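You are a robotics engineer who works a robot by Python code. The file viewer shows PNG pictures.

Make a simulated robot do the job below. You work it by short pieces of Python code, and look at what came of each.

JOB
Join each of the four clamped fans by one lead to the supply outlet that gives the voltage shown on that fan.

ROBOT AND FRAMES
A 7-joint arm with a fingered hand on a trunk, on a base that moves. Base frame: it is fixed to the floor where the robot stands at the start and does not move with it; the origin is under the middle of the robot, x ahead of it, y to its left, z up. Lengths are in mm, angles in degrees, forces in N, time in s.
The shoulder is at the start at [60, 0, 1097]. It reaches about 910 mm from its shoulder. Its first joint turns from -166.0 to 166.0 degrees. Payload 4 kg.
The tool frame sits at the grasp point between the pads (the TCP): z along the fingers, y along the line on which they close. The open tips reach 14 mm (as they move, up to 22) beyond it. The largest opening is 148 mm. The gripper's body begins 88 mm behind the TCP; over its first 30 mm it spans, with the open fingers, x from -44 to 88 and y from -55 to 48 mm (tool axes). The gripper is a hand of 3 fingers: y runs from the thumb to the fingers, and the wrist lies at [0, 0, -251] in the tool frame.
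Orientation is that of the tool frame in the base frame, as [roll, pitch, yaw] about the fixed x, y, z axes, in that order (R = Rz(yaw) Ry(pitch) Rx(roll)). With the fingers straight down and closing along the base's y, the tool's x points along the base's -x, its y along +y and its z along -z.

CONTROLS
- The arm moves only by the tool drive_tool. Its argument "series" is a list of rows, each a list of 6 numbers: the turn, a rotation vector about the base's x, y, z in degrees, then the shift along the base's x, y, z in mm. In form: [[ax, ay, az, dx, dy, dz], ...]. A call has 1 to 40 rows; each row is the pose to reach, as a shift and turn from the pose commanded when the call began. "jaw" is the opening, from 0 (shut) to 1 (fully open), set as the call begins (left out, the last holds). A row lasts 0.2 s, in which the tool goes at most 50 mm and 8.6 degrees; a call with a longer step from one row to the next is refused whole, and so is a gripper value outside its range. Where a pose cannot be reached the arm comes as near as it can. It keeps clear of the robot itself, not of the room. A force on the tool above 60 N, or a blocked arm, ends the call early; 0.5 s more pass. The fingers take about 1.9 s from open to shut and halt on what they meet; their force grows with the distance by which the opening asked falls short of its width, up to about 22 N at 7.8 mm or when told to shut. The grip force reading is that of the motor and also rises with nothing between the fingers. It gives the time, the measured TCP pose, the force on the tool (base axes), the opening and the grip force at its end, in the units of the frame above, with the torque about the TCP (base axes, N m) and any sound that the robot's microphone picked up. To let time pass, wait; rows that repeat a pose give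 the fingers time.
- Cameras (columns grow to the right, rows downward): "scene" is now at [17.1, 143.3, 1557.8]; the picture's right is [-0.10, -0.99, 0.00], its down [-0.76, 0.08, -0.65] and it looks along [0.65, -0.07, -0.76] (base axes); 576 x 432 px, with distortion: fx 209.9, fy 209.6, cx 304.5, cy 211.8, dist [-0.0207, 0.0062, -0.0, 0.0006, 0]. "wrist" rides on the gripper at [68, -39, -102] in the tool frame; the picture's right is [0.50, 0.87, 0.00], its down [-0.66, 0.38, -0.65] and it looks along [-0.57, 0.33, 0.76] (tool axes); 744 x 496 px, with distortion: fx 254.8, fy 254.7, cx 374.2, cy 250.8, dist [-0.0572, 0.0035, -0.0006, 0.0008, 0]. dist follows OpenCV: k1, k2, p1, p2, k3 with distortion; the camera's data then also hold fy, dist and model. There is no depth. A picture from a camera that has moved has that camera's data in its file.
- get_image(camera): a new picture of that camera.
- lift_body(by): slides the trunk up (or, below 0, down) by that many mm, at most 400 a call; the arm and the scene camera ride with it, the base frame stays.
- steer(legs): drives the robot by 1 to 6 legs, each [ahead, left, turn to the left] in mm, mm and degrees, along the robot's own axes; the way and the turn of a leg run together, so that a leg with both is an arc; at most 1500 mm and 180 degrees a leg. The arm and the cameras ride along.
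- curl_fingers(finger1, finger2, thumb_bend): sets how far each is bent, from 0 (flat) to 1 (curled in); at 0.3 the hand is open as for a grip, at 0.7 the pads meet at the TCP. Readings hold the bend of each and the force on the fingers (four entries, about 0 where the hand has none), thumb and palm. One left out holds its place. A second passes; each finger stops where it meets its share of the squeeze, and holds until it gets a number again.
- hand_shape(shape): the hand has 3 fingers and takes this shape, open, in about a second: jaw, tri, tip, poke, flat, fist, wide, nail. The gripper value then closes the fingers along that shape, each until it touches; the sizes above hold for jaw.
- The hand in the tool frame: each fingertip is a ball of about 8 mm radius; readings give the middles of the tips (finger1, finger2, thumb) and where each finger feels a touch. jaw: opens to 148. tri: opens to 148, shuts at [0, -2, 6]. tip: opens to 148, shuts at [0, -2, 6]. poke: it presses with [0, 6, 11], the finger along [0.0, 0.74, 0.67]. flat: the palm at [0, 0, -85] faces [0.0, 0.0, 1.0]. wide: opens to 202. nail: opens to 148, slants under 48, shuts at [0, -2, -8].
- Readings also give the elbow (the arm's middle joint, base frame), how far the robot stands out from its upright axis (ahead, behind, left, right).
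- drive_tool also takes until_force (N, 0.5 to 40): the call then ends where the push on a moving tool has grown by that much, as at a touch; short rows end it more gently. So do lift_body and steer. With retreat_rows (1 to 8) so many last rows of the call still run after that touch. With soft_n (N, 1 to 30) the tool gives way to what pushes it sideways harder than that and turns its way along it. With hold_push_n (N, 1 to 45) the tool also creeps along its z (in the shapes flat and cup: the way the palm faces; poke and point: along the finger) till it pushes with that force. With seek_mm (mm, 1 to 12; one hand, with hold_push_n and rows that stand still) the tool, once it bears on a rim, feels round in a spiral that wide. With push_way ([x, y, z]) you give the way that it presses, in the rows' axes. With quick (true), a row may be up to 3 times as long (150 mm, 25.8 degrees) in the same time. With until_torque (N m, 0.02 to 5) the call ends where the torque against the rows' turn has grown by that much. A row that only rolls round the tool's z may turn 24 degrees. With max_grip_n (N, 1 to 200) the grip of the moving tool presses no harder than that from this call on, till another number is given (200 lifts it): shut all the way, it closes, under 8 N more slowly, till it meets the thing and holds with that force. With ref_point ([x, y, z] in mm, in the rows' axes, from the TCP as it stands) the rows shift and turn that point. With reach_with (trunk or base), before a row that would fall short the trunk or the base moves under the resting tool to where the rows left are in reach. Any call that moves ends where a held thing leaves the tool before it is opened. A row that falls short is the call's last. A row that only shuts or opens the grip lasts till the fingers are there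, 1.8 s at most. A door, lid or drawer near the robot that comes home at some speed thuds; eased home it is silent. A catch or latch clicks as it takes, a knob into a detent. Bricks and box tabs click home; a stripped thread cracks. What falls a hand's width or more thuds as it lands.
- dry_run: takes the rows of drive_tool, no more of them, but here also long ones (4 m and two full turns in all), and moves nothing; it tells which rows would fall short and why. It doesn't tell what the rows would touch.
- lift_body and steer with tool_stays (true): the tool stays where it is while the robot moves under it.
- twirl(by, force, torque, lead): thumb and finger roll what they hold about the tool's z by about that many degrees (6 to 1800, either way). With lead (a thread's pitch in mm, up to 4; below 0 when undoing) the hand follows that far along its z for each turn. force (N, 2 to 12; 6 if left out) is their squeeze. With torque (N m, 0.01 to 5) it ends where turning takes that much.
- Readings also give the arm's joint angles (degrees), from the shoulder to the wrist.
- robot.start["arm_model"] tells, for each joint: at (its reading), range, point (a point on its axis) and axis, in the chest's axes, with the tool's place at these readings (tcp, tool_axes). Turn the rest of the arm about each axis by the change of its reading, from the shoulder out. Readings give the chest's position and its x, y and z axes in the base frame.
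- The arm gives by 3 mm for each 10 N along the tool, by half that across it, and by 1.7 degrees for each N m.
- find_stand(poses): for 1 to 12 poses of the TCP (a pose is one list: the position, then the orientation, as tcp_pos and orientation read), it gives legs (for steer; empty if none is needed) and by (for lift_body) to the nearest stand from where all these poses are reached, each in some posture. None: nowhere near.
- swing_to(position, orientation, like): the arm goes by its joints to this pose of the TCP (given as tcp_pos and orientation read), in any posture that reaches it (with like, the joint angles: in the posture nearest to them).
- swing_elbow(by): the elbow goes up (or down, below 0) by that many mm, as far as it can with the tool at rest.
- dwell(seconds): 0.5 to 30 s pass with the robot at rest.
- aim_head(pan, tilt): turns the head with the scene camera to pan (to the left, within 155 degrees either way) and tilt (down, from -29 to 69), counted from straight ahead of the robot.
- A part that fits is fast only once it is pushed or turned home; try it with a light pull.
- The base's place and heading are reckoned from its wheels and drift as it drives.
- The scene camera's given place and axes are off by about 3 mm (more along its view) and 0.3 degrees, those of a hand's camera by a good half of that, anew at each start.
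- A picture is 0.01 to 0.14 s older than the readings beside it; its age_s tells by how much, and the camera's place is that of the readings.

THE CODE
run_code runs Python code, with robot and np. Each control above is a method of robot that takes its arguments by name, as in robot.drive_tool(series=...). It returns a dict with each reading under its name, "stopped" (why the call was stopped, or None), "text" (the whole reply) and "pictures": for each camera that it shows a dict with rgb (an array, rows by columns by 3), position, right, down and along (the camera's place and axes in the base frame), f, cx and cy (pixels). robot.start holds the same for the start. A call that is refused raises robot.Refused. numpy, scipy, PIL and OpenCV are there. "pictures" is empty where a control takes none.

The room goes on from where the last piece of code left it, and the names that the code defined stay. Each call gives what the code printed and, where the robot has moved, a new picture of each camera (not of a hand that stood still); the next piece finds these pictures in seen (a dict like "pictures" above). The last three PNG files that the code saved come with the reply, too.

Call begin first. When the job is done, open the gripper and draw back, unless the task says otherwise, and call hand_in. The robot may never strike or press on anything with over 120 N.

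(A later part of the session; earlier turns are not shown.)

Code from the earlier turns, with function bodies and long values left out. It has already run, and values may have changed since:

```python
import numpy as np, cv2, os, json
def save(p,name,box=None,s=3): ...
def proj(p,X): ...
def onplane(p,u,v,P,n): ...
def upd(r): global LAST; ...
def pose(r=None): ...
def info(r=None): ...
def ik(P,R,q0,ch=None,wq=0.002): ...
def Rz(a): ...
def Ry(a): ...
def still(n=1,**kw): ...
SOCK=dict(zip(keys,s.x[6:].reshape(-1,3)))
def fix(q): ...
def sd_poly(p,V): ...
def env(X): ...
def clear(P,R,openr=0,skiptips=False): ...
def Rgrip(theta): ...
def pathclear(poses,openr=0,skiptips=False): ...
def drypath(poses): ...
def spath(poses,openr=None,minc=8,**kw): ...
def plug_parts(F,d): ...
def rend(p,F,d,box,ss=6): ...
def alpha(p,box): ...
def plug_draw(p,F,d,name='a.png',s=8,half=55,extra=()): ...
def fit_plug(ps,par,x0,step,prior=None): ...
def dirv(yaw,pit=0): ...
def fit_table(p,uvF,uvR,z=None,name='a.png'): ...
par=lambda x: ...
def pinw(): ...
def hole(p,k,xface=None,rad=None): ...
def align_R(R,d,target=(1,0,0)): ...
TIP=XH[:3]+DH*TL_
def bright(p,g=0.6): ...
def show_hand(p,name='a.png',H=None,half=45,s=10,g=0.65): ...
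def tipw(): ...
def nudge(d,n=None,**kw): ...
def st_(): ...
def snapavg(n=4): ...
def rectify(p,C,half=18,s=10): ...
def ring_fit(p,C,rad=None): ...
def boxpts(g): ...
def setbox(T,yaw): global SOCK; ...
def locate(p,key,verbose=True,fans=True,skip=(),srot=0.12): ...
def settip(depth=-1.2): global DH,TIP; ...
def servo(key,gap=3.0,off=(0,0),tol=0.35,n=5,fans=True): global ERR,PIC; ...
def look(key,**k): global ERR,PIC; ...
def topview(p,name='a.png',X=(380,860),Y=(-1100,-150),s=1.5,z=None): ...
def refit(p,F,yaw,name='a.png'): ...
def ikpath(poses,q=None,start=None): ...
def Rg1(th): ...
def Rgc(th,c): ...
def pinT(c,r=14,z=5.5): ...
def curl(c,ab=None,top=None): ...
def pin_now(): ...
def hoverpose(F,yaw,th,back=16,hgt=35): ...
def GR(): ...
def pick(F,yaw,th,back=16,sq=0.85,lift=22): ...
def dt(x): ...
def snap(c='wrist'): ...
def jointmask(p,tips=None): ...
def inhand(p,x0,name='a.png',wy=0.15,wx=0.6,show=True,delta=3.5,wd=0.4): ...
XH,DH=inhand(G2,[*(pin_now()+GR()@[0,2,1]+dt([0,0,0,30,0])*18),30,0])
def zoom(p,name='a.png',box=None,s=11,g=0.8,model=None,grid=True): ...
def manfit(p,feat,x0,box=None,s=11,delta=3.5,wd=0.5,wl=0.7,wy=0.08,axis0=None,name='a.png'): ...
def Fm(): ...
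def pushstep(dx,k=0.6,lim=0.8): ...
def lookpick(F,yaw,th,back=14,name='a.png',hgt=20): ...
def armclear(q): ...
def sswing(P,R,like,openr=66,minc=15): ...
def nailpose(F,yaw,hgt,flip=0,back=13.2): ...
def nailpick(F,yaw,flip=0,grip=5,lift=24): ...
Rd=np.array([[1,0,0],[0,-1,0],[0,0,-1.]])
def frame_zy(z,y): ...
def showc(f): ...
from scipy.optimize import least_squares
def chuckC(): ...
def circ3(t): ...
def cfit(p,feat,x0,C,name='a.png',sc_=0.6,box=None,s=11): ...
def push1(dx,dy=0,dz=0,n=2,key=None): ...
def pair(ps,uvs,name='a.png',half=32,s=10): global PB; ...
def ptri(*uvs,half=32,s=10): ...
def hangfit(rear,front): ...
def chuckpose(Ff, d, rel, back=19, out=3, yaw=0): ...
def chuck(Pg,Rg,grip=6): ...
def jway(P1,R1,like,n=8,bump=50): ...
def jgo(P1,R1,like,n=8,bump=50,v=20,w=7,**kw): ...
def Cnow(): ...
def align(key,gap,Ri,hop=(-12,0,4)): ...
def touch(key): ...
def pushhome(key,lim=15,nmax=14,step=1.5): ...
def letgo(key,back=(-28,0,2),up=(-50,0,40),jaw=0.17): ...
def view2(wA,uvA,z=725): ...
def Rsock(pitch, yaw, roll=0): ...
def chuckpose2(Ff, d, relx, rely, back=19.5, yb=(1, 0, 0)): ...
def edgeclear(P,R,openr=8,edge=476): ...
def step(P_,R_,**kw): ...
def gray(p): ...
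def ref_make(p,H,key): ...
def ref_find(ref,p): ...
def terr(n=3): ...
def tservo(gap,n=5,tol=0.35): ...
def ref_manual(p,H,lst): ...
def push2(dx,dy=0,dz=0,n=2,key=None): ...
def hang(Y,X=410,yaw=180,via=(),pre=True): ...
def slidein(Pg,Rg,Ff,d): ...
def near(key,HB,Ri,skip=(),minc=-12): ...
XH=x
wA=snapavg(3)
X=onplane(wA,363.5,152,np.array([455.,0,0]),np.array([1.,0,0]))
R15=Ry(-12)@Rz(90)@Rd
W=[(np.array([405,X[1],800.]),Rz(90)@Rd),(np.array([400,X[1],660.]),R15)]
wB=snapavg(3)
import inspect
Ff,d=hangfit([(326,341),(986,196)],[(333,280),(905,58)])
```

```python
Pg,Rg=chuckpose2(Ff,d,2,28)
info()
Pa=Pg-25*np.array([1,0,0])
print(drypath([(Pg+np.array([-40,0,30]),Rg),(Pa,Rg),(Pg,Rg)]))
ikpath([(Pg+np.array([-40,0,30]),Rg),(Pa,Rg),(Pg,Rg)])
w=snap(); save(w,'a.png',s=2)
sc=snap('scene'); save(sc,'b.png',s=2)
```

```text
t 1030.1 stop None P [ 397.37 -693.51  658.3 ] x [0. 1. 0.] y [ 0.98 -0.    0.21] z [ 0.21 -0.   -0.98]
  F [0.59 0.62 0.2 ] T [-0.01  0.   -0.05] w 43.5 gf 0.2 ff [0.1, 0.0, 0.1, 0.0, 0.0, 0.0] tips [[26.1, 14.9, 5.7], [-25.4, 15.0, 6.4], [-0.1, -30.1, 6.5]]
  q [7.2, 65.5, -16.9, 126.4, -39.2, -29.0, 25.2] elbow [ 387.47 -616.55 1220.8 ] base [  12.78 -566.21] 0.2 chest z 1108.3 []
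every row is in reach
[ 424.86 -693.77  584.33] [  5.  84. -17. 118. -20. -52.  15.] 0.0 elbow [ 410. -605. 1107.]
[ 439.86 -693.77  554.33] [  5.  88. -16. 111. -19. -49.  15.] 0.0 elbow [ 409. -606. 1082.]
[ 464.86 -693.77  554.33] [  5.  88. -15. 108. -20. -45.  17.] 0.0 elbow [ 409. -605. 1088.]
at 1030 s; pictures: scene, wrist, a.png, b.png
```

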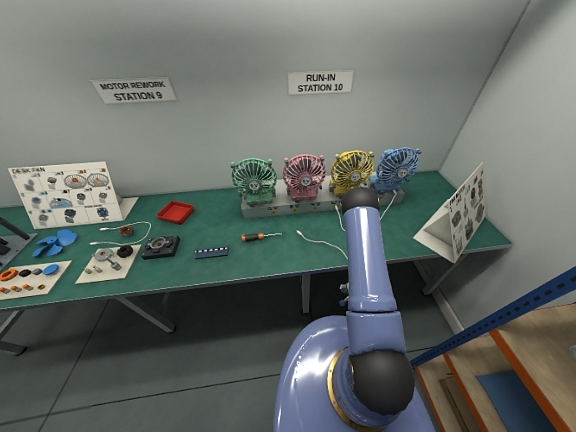

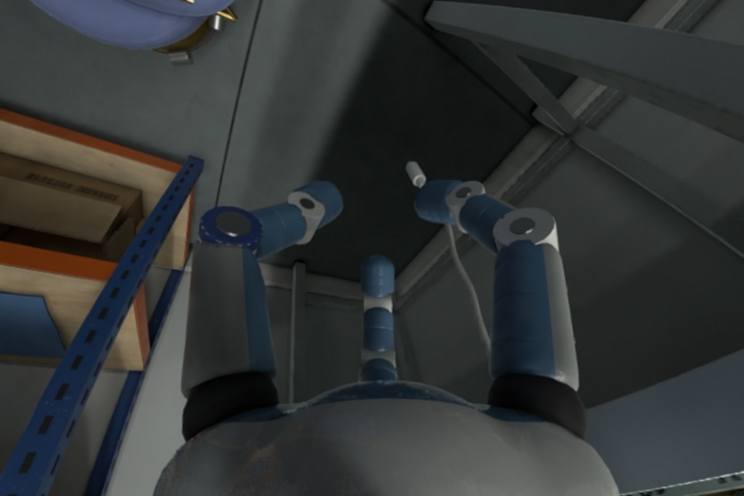

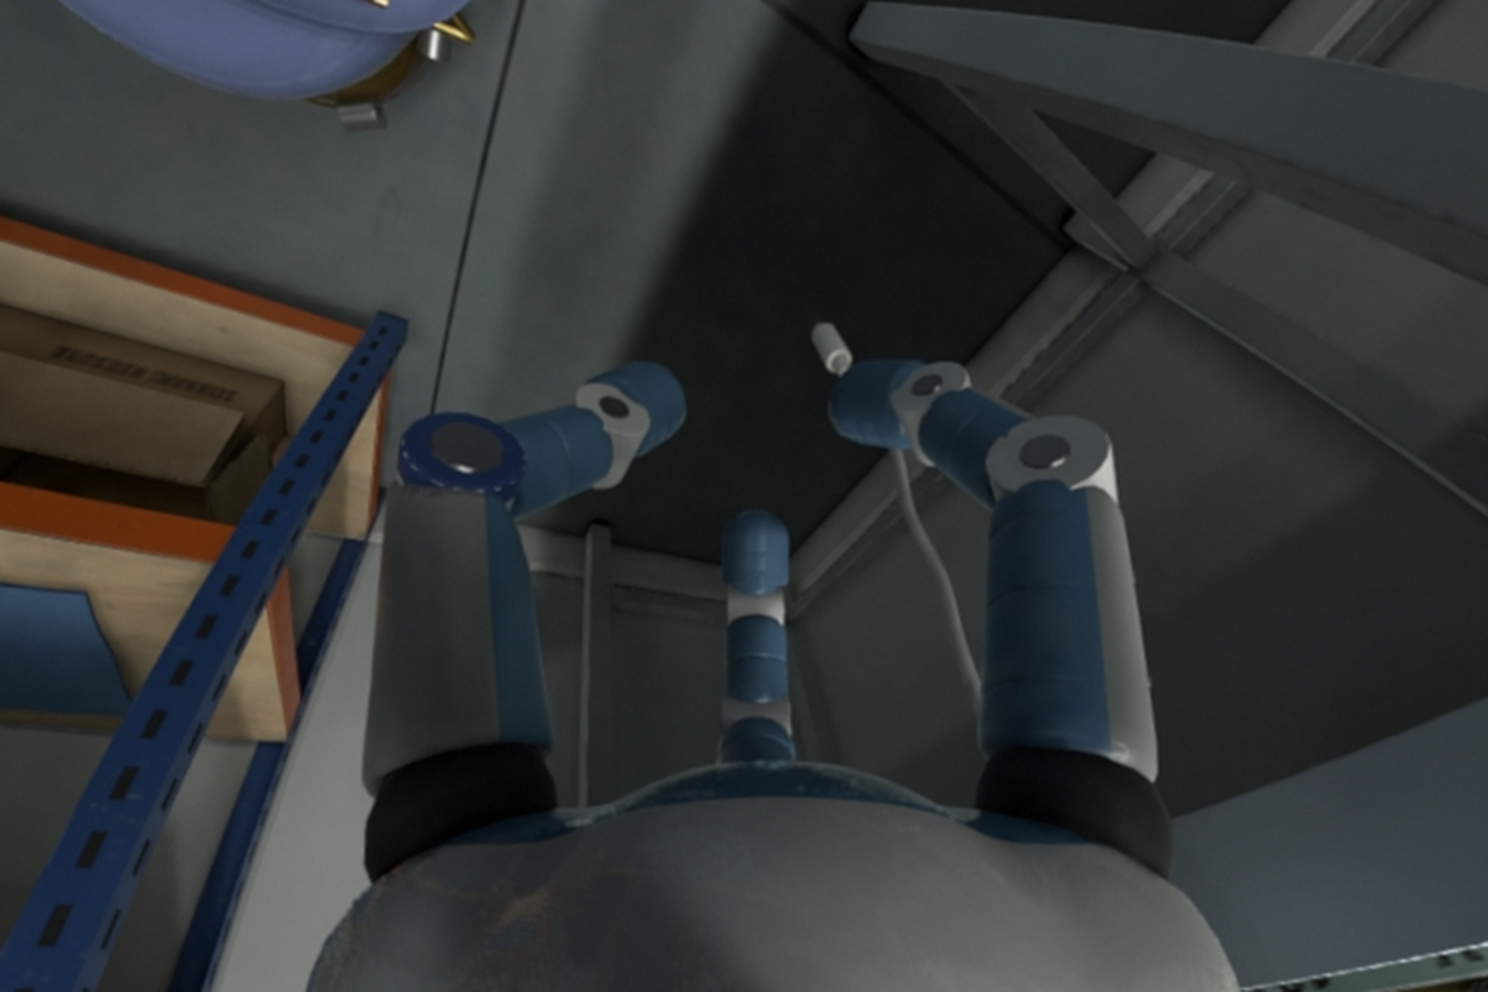

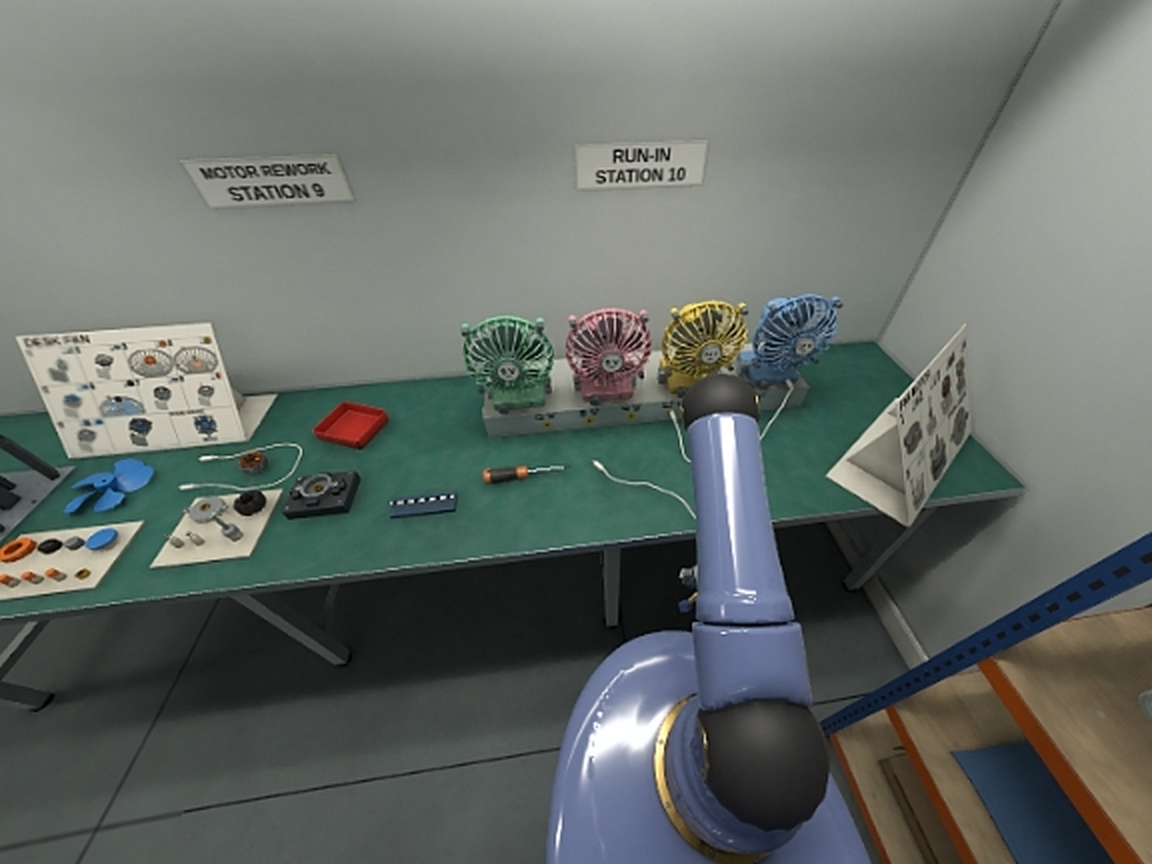

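```python
still(3,jaw=0.25)
step(Pg+np.array([-45,0,35]),Rg,v=12,w=4)
step(Pg+np.array([-28,0,4]),Rg,v=8,w=4)
upd(robot.dwell(seconds=1.0))
wC=snapavg(3)
pair([wB,wC],[proj(wB,Ff-13*d),proj(wC,Ff-13*d)],half=40,s=8)
plug_draw(wC,Ff,d,'b.png')
```

```text
[ 420.3 -694.7  590.7] [  4.  84. -18. 120. -21. -53.  16.] elbow [ 411. -600. 1114.] {} 
[ 436.3 -693.5  559. ] [  4.  88. -17. 112. -20. -50.  17.] elbow [ 408. -601. 1082.] {}
at 1035 s; pictures: scene, wrist, a.png, b.png
```

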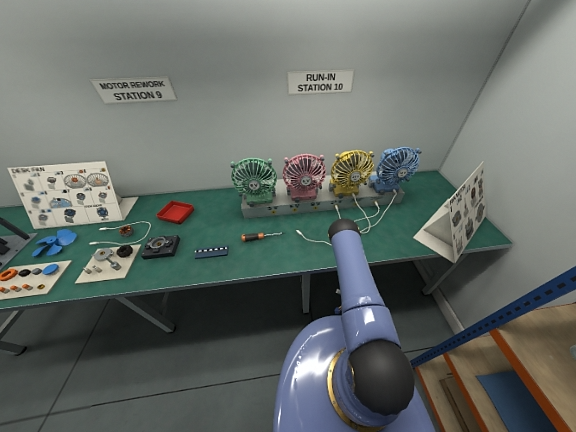

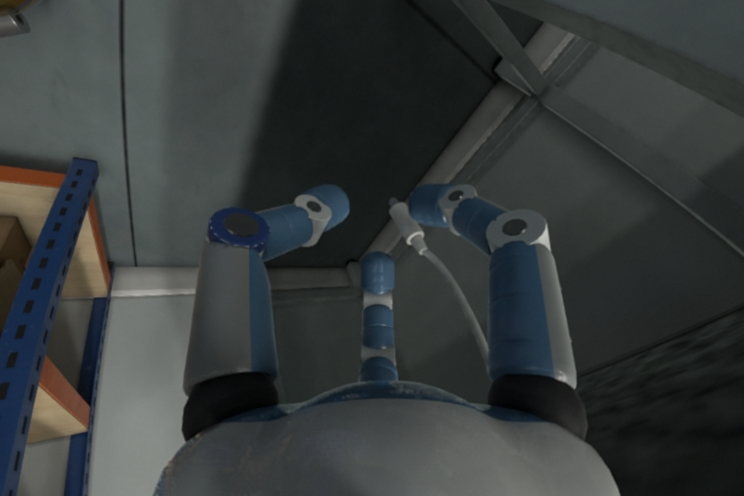

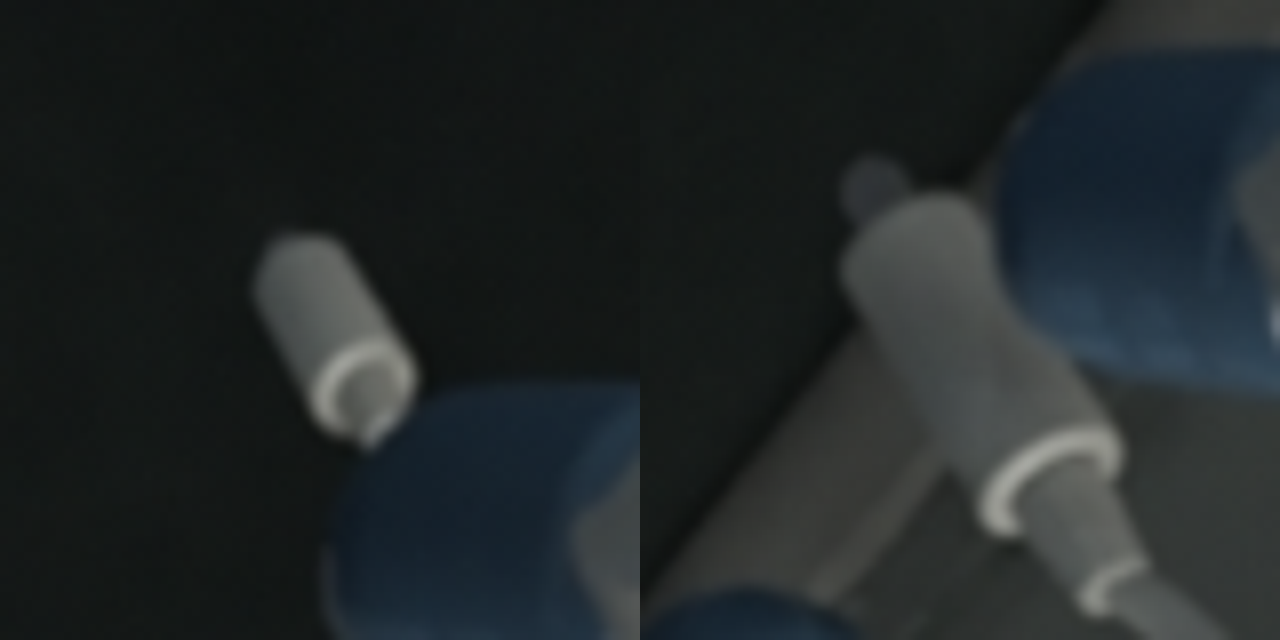

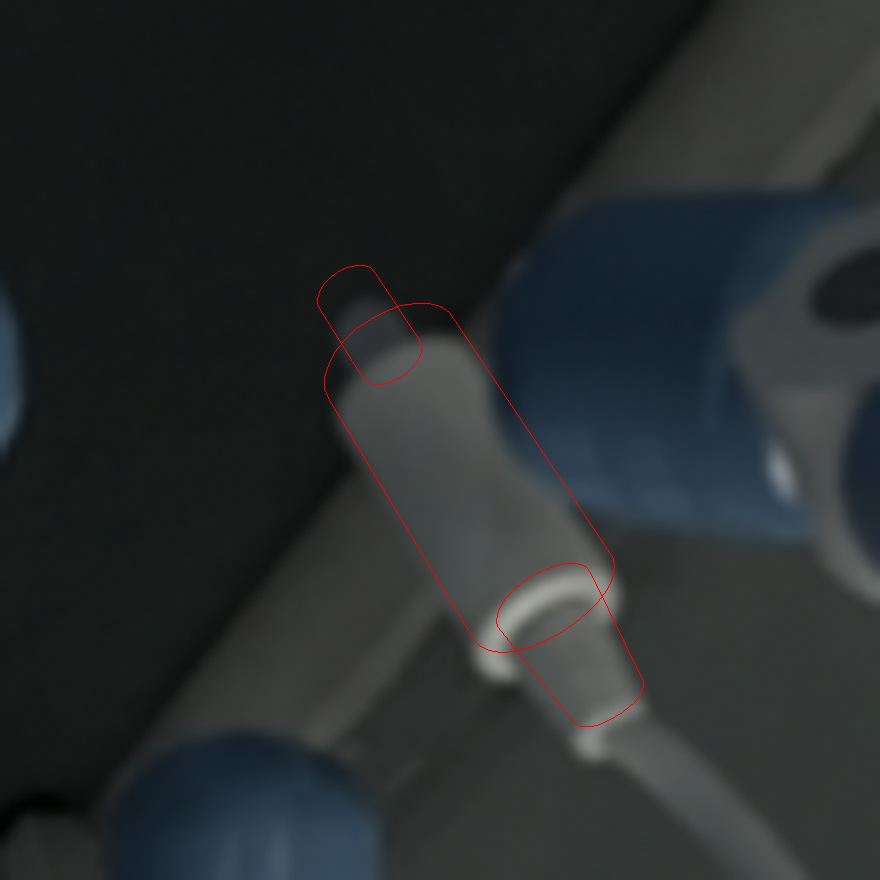

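```python
Ff2,d2=hangfit([(364,389),(1051,484)],[(300,275),(911,248)])
plug_draw(wC,Ff2,d2,'b.png'); plug_draw(wA,Ff2,d2,'a.png')
print(Ff2,d2)
```

```text
rear [ 453.35 -688.94  556.48] [0.85 0.85] [1.04 1.04] L 17.375089437186404 d [-0.13  0.09 -0.99] ang 9.13085148876555
[ 449.86 -686.65  530.51] [-0.13  0.09 -0.99]
at 1035 s; pictures: b.png, a.png
```

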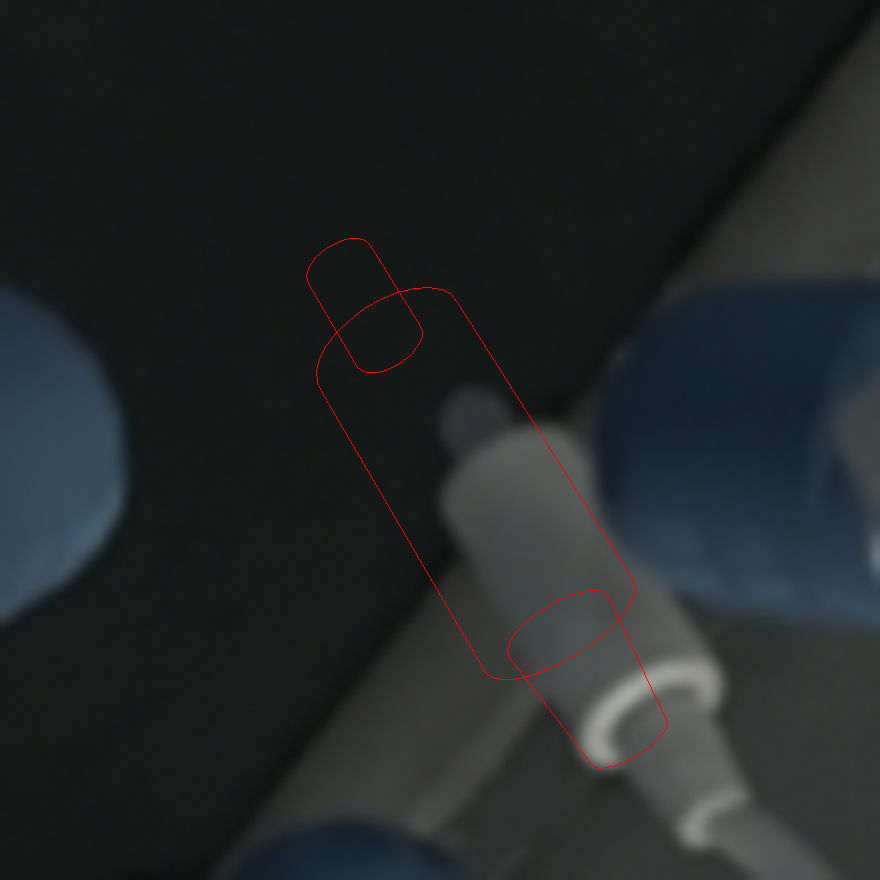

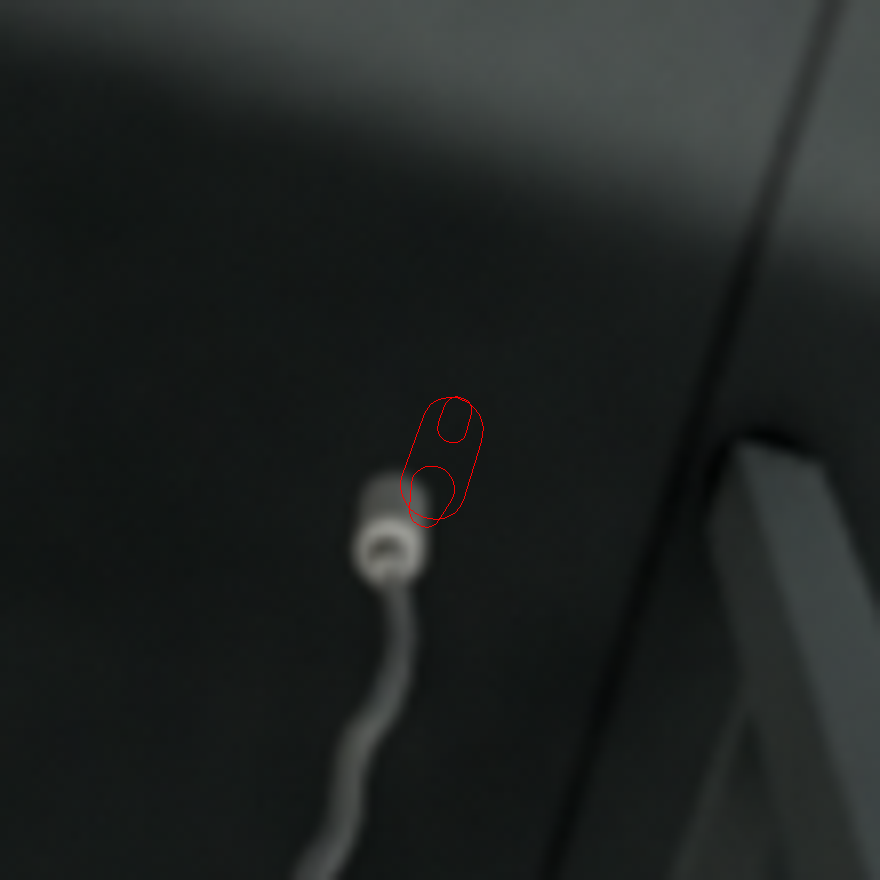

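```python
def px(i,u,v,half=40,s=8):
    p,b=PB[i]; return np.array([b[0]+(u-i*2*half*s)/s-0.5,b[1]+v/s-0.5])
rB,rC=px(0,364,389),px(1,1051,484); fB,fC=px(0,300,275),px(1,911,250)
rA=np.ravel(proj(wA,Ff-26.3*d)); fA=np.ravel(proj(wA,Ff))
def f(x):
    Rr=x[:3]; dd=np.array([x[3],x[4],-1.]); dd/=np.linalg.norm(dd); F=Rr+26.3*dd
    return np.r_[np.ravel(proj(wA,Rr))-rA,np.ravel(proj(wB,Rr))-rB,np.ravel(proj(wC,Rr))-rC,(np.ravel(proj(wA,F))-fA)*.5,(np.ravel(proj(wB,F))-fB)*.5,(np.ravel(proj(wC,F))-fC)*.5]
r=least_squares(f,np.r_[Ff-26.3*d,0,0]); print(r.x,r.fun.round(2))
d2=np.array([r.x[3],r.x[4],-1.]); d2/=np.linalg.norm(d2); Ff2=r.x[:3]+26.3*d2
print(Ff2,d2)
plug_draw(wC,Ff2,d2,'b.png'); plug_draw(wA,Ff2,d2,'a.png')
```

```text
[ 465.04 -693.5   559.64    0.03   -0.01] [ 0.57 -0.49 -0.12  0.72  0.21 -0.19  0.11  0.11  0.11  0.66 -0.24 -0.54]
[ 465.79 -693.64  533.35] [ 0.03 -0.01 -1.  ]
at 1035 s; pictures: b.png, a.png
```

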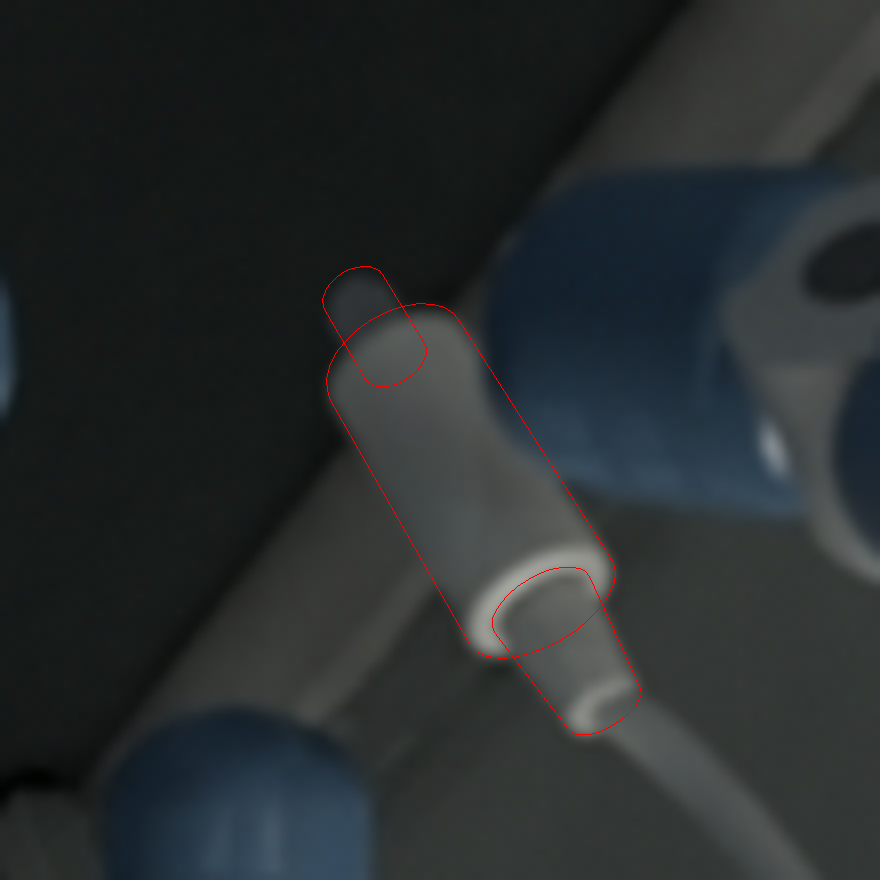

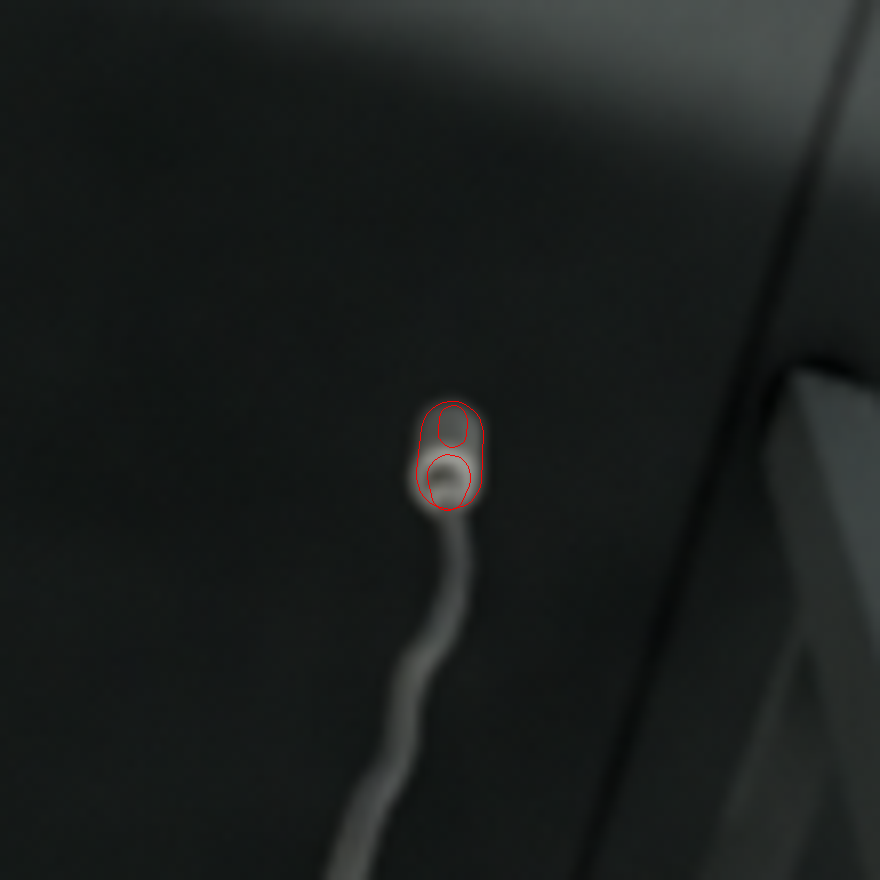

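```python
Ff,d=Ff2,d2
Pg,Rg=chuckpose2(Ff,d,2,27); print(Pg,edgeclear(Pg,Rg))
step(Pg+np.array([-22,0,0]),Rg,v=4,w=2)
w1=slidein(Pg,Rg,Ff,d)
```

```text
[ 462.86 -693.32  557.81] (62.7, array([   0.,    0., -160.,   40.]))
[ 442.1 -693.2  557.7] [  3.  89. -17. 112. -18. -52.  16.] elbow [ 409. -598. 1079.] {} 
[ 462.2 -694.2  556.6] [  3.  88. -16. 109. -18. -49.  17.] elbow [ 412. -593. 1084.] {} 
off [ 0.9  0.9 -0.3]
t 1041.7 stop None P [ 462.2 -694.2  556.6] x [ 0.01  1.   -0.05] y [0.88 0.01 0.48] z [ 0.48 -0.05 -0.88]
  F [ 0.13  0.05 -0.4 ] T [0.   0.03 0.03] w 8.7 gf 5.8 ff [5.1, 5.2, 0.1, 0.0, 4.0, 0.1] tips [[11.8, 6.3, 6.2], [-11.4, 6.0, 6.6], [0.0, -10.0, 4.8]]
  q [3.1, 88.3, -16.5, 109.3, -17.7, -48.8, 16.5] elbow [ 411.84 -592.81 1084.2 ] base [  12.78 -566.21] 0.2 chest z 1106.5 [('touch', [[6.2, 5.4, 5.0], [-4.9, 4.0, 4.5], [0.7, -5.2, 7.4]])]
[0.25 2.24 5.87]
at 1042 s; pictures: scene, wrist, b.png, a.png
```

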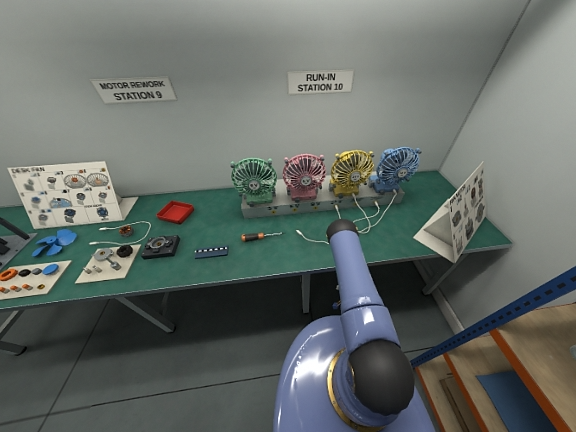

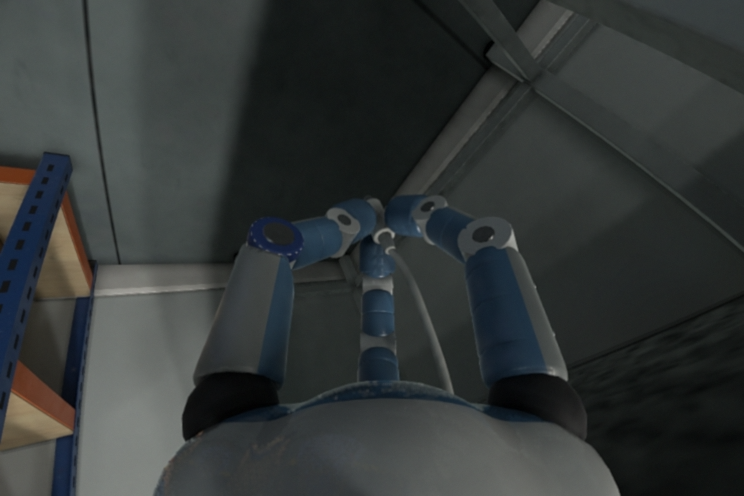

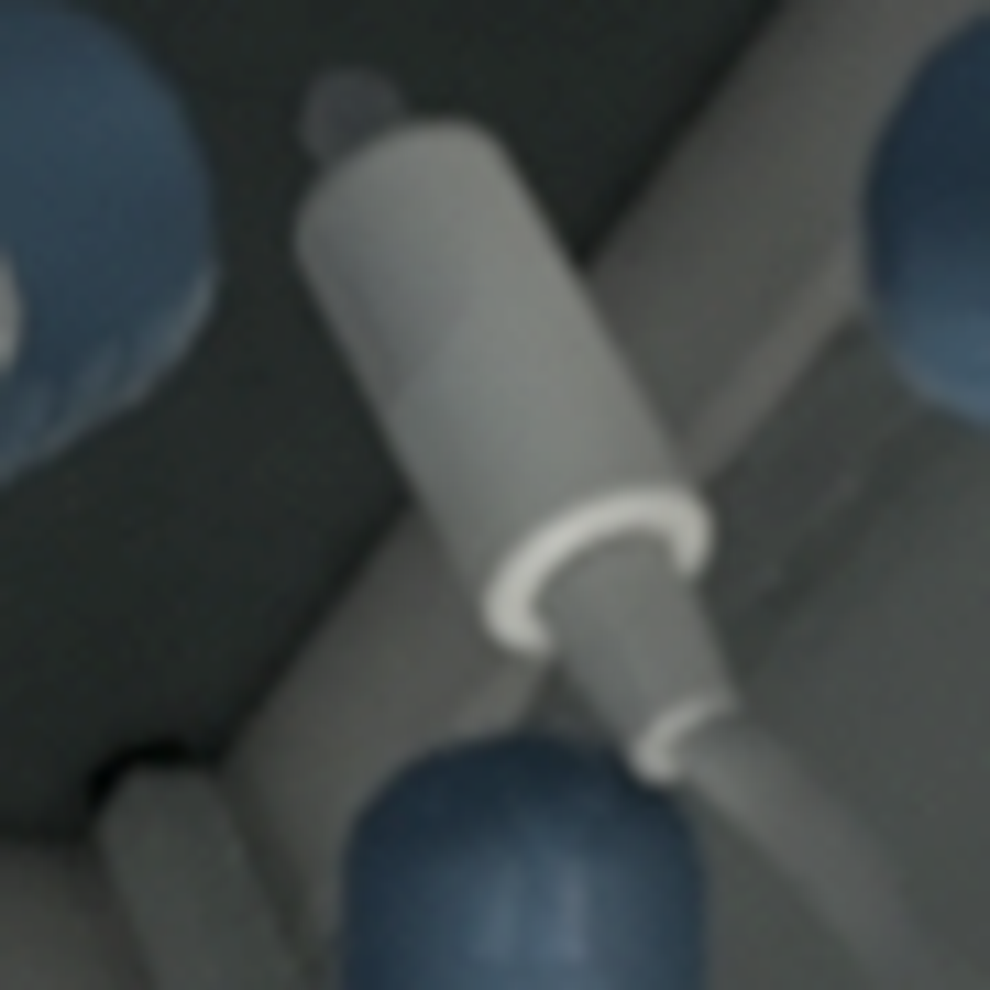

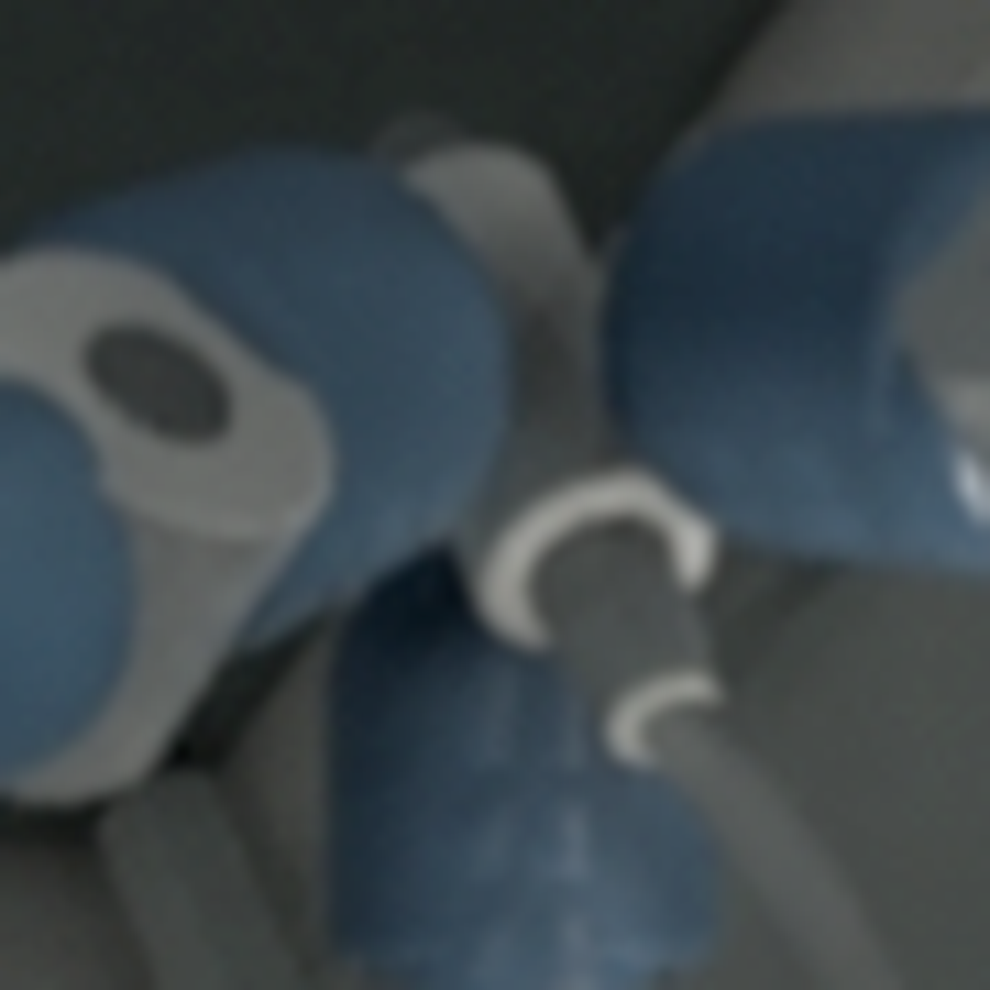

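```python
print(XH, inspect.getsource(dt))
XH=cfit(w1,{'front':[(420,166),(460,147),(500,144),(535,157)],'rear':[(480,590),(495,540),(545,490),(610,470),(715,545),(510,635)],'relc':[(665,720)],'nose':[(385,140),(420,116),(450,122)]},[0,-4,24,0,-13],Cnow()); settip(0); print(TIP,DH)
```

```text
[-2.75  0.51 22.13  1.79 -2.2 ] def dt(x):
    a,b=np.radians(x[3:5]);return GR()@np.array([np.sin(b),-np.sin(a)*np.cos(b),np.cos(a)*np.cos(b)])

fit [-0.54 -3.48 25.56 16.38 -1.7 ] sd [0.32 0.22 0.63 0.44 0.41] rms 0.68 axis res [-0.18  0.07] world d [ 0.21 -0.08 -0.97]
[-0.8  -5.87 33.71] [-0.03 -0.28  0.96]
at 1042 s; pictures: a.png
```

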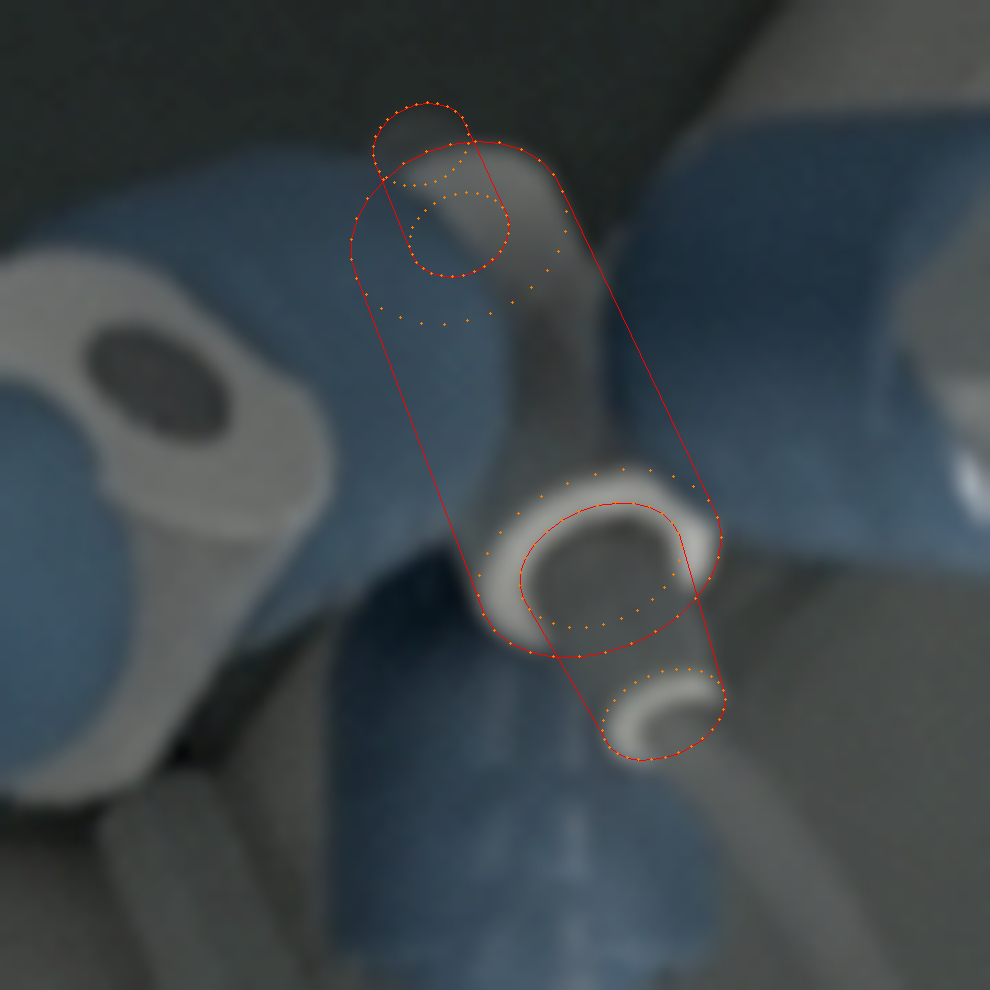

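```python
P,R=pose()
step([425,-694,600],R,v=10)
step([400,-694,700],Ry(-15)@Rz(90)@Rd,v=14,w=3)
step([405,-694,810],Ry(-15)@Rz(90)@Rd,v=14,w=3)
step([440,-680,880],Rz(90)@Rd,v=14,w=3)
info(); print(Cnow())
Ri=Rgrip(90-16)
Pi=SOCK['9']-np.array([9,0,0])-Ri@TIP
print(Pi,clear(Pi,Ri))
for like in ([50,90,59,100,-9,-50,115],[30,60,20,100,145,50,0],[-30,60,-20,100,-145,50,0],[-50,90,-59,100,9,-50,-115],[0,40,0,110,0,-60,170],[0,40,0,110,160,60,0]):
    for PP in (Pi,Pi+np.array([-130,0,90])):
        q,e,pp=ik(PP,Ri,np.array(like,float)); print(like,q.round(),round(e,1),pp[3].round(),armclear(q)[0])
w=snapavg(2); zoom(w,'a.png',model=XH)
```

```text
[ 425.9 -692.7  600.7] [  2.  83. -18. 121. -18. -56.  15.] elbow [ 411. -593. 1112.] {} 
[ 398.1 -694.6  700.6] [  6.  59. -20. 132. -41. -32.  26.] elbow [ 377. -610. 1251.] {} 
[ 406.3 -694.7  809.9] [ 17.  35. -10. 138. -60. -13.  38.] elbow [ 281. -634. 1365.] {} 
[ 439.7 -681.1  880.6] [ 58.  38.  49. 122. -45.  41.  22.] elbow [ 216. -744. 1356.] {} 
t 1049.1 stop None P [ 439.72 -681.13  880.6 ] x [-0.  1.  0.] y [ 1.  0. -0.] z [-0.  0. -1.]
  F [-0.29  1.1  -0.7 ] T [-0.03  0.02  0.02] w 8.8 gf 6.1 ff [5.7, 5.7, 0.0, 0.1, 3.7, 0.0] tips [[11.8, 6.3, 6.2], [-10.1, 5.6, 6.8], [0.0, -10.0, 4.8]]
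  q [58.1, 38.1, 49.3, 121.6, -45.2, 41.1, 21.9] elbow [ 215.9  -744.28 1356.3 ] base [  12.78 -566.21] 0.2 chest z 1108.7 [('touch', [[5.4, 4.9, 5.6], [-5.5, 3.4, 5.2], [0.2, -4.7, 7.3]])]
[0.99 1.71 5.93]
[ 773.03 -593.28  813.13] {'bench': 12.3, 'box': 24.4, 'foot': 49.0}
[50, 90, 59, 100, -9, -50, 115] [ 45.  96.  59.  91. -14. -48. 118.] 0.0 [ 328. -781. 1053.] {}
[50, 90, 59, 100, -9, -50, 115] [ 61.  83.  60. 127.  -8. -64. 113.] 0.0 [ 266. -844. 1130.] {}
[30, 60, 20, 100, 145, 50, 0] [ 50. 105.  67.  91. 164.  45. -74.] 2.2 [ 306. -790. 1009.] {'bench_arm': 58.8}
[30, 60, 20, 100, 145, 50, 0] [ 59.  80.  54. 127. 164.  64. -58.] 13.5 [ 272. -838. 1145.] {}
[-30, 60, -20, 100, -145, 50, 0] [ -47.  118.  -79.   91. -164.   48.   92.] 2.9 [ 298. -376.  945.] {'bench_arm': 48.2}
[-30, 60, -20, 100, -145, 50, 0] [ -64.  118.  -74.  127. -164.   67.  101.] 14.5 [ 229. -318.  942.] {}
[-50, 90, -59, 100, 9, -50, -115] [ -39.   97.  -60.   91.   11.  -53. -116.] 0.0 [ 348. -382. 1049.] {}
[-50, 90, -59, 100, 9, -50, -115] [ -52.   86.  -62.  127.    5.  -72. -112.] 0.0 [ 302. -320. 1117.] {}
[0, 40, 0, 110, 0, -60, 170] [ 11.  72.  10.  91.  -6. -56. 172.] 0.0 [ 398. -624. 1177.] {}
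[0, 40, 0, 110, 0, -60, 170] [ 14.  51.  10. 127.  -5. -71. 172.] 0.0 [ 350. -631. 1291.] {}
[0, 40, 0, 110, 160, 60, 0] [ 50. 105.  67.  91. 164.  45. -74.] 2.2 [ 306. -790. 1009.] {'bench_arm': 58.8}
[0, 40, 0, 110, 160, 60, 0] [ 59.  80.  54. 127. 164.  64. -58.] 13.5 [ 272. -838. 1145.] {}
at 1049 s; pictures: scene, wrist, a.png
```

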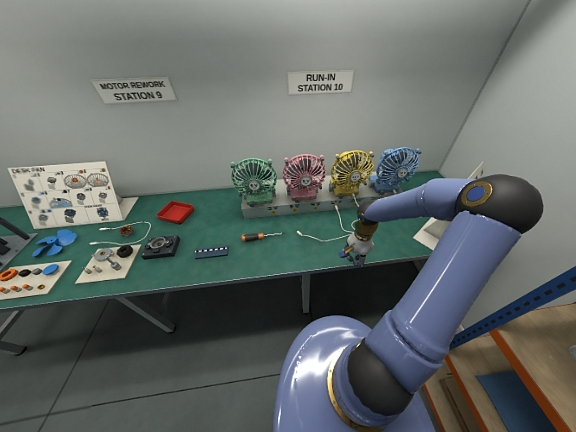

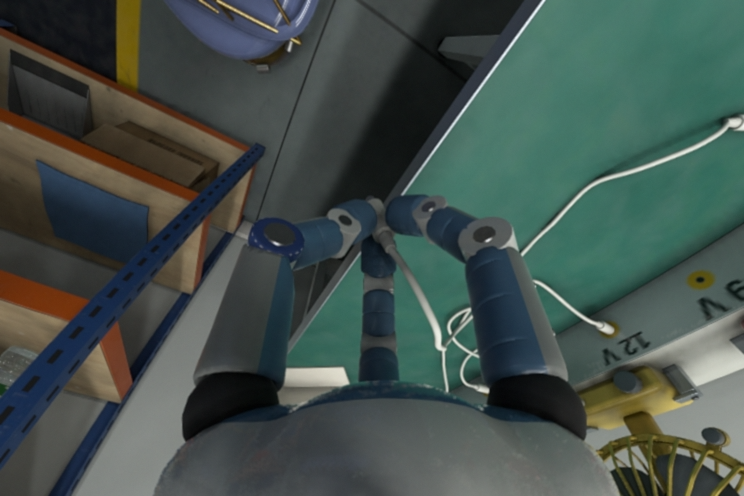

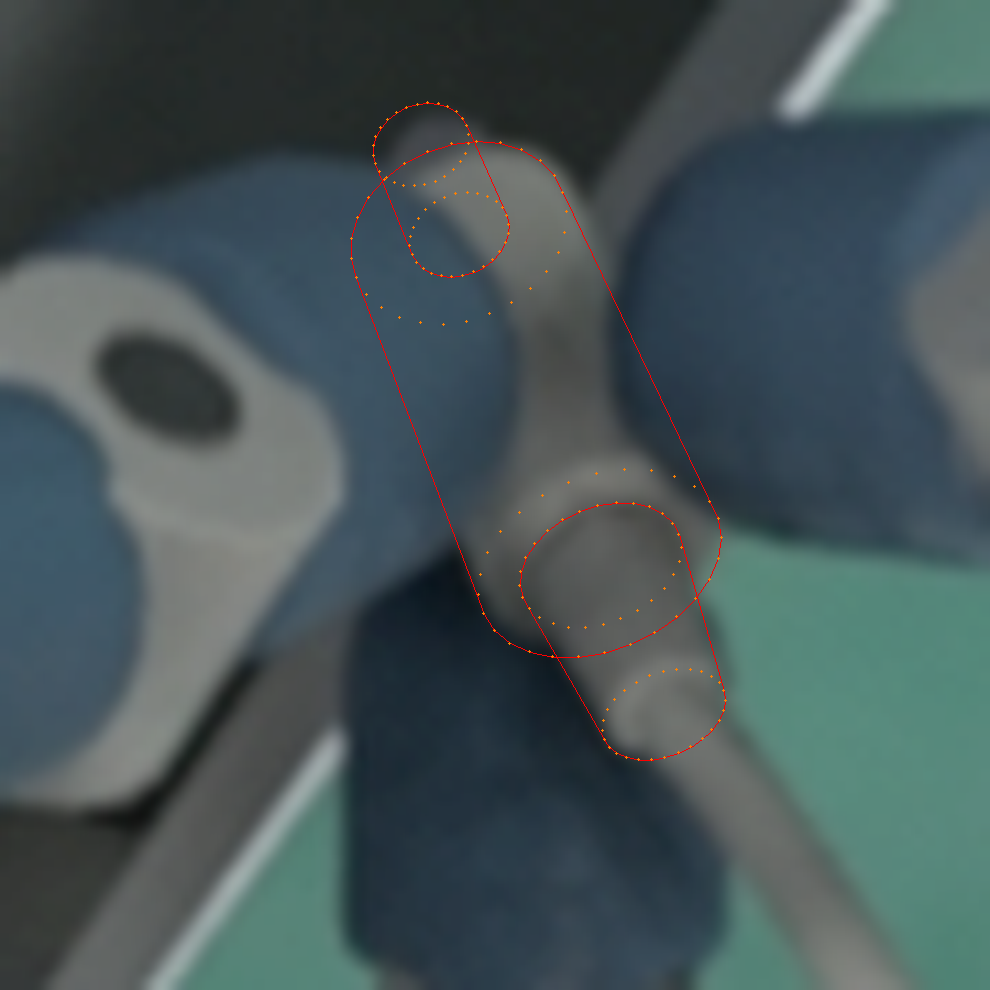

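```python
P1=Pi+np.array([-140,0,80])
W=jway(P1,Ri,[50,90,59,100,-9,-50,115],8,20)
for P_,R_ in W: print(P_.round(),'y',R_[:,1].round(2),'z',R_[:,2].round(2),clear(P_,R_))
print(drypath(W[:4]))
```

```text
[ 473. -621.  869.] y [ 0.96 -0.26  0.08] z [ 0.14  0.22 -0.97] {}
[ 508. -571.  872.] y [ 0.84 -0.54  0.04] z [ 0.3   0.39 -0.87] {}
[ 543. -535.  885.] y [ 0.65 -0.75 -0.1 ] z [ 0.45  0.5  -0.74] {}
[ 576. -517.  900.] y [ 0.41 -0.85 -0.33] z [ 0.61  0.53 -0.59] {}
[ 604. -517.  912.] y [ 0.16 -0.8  -0.57] z [ 0.75  0.48 -0.46] {}
[ 625. -532.  916.] y [-0.06 -0.62 -0.78] z [ 0.86  0.36 -0.35] {}
[ 635. -559.  910.] y [-0.22 -0.33 -0.92] z [ 0.94  0.2  -0.29] {}
[ 633. -593.  893.] y [-0.28  0.   -0.96] z [ 0.96  0.   -0.28] {}
every row is in reach
at 1049 s; pictures: scene, wrist
```

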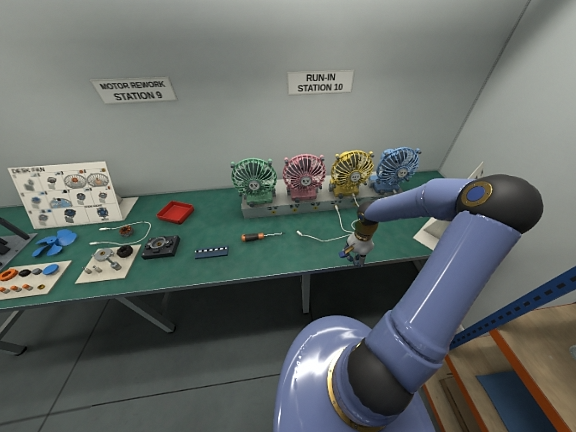

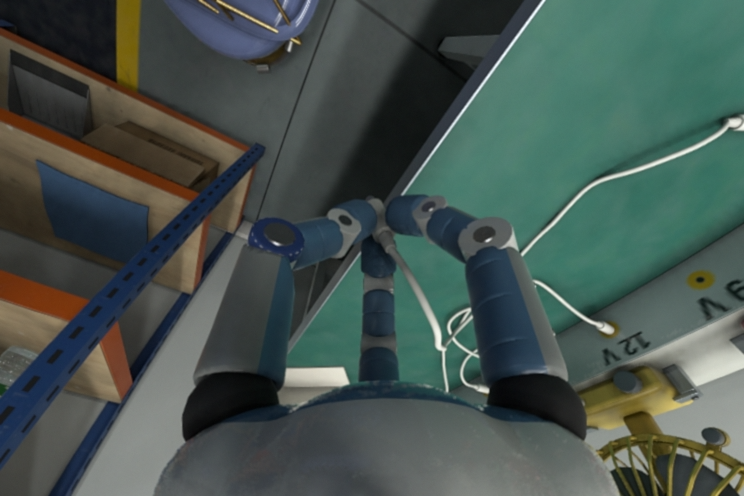

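```python
jgo(P1,Ri,[50,90,59,100,-9,-50,115],8,20,v=14,w=5)
info(); print(Cnow())
w=snapavg(3); zoom(w,'a.png',model=XH); zoom(w,'b.png')
```

```text
clear {}
q [62.0, 61.1, 58.1, 125.8, -14.9, -9.9, 55.8] 
clear {}
q [69.7, 102.0, 67.9, 128.4, -10.4, -62.0, 92.2] 
t 1058.1 stop None P [ 633.45 -592.97  892.8 ] x [ 0. -1. -0.] y [-0.27  0.   -0.96] z [ 0.96  0.   -0.27]
  F [-0.39 -0.16 -0.5 ] T [-0.02  0.03  0.02] w 8.0 gf 6.1 ff [5.9, 5.5, 0.0, 0.1, 4.4, 0.0] tips [[11.8, 6.3, 6.2], [-11.5, 5.7, 6.1], [0.0, -10.0, 4.8]]
  q [69.7, 102.0, 67.9, 128.4, -10.4, -62.0, 92.2] elbow [ 218.27 -859.55 1027.2 ] base [  12.78 -566.21] 0.2 chest z 1111.4 [('touch', [[5.2, 3.6, 5.0], [-5.8, 4.0, 5.0], [0.3, -4.2, 5.9]])]
[0.25 2.24 5.7 ]
at 1058 s; pictures: scene, wrist, a.png, b.png
```

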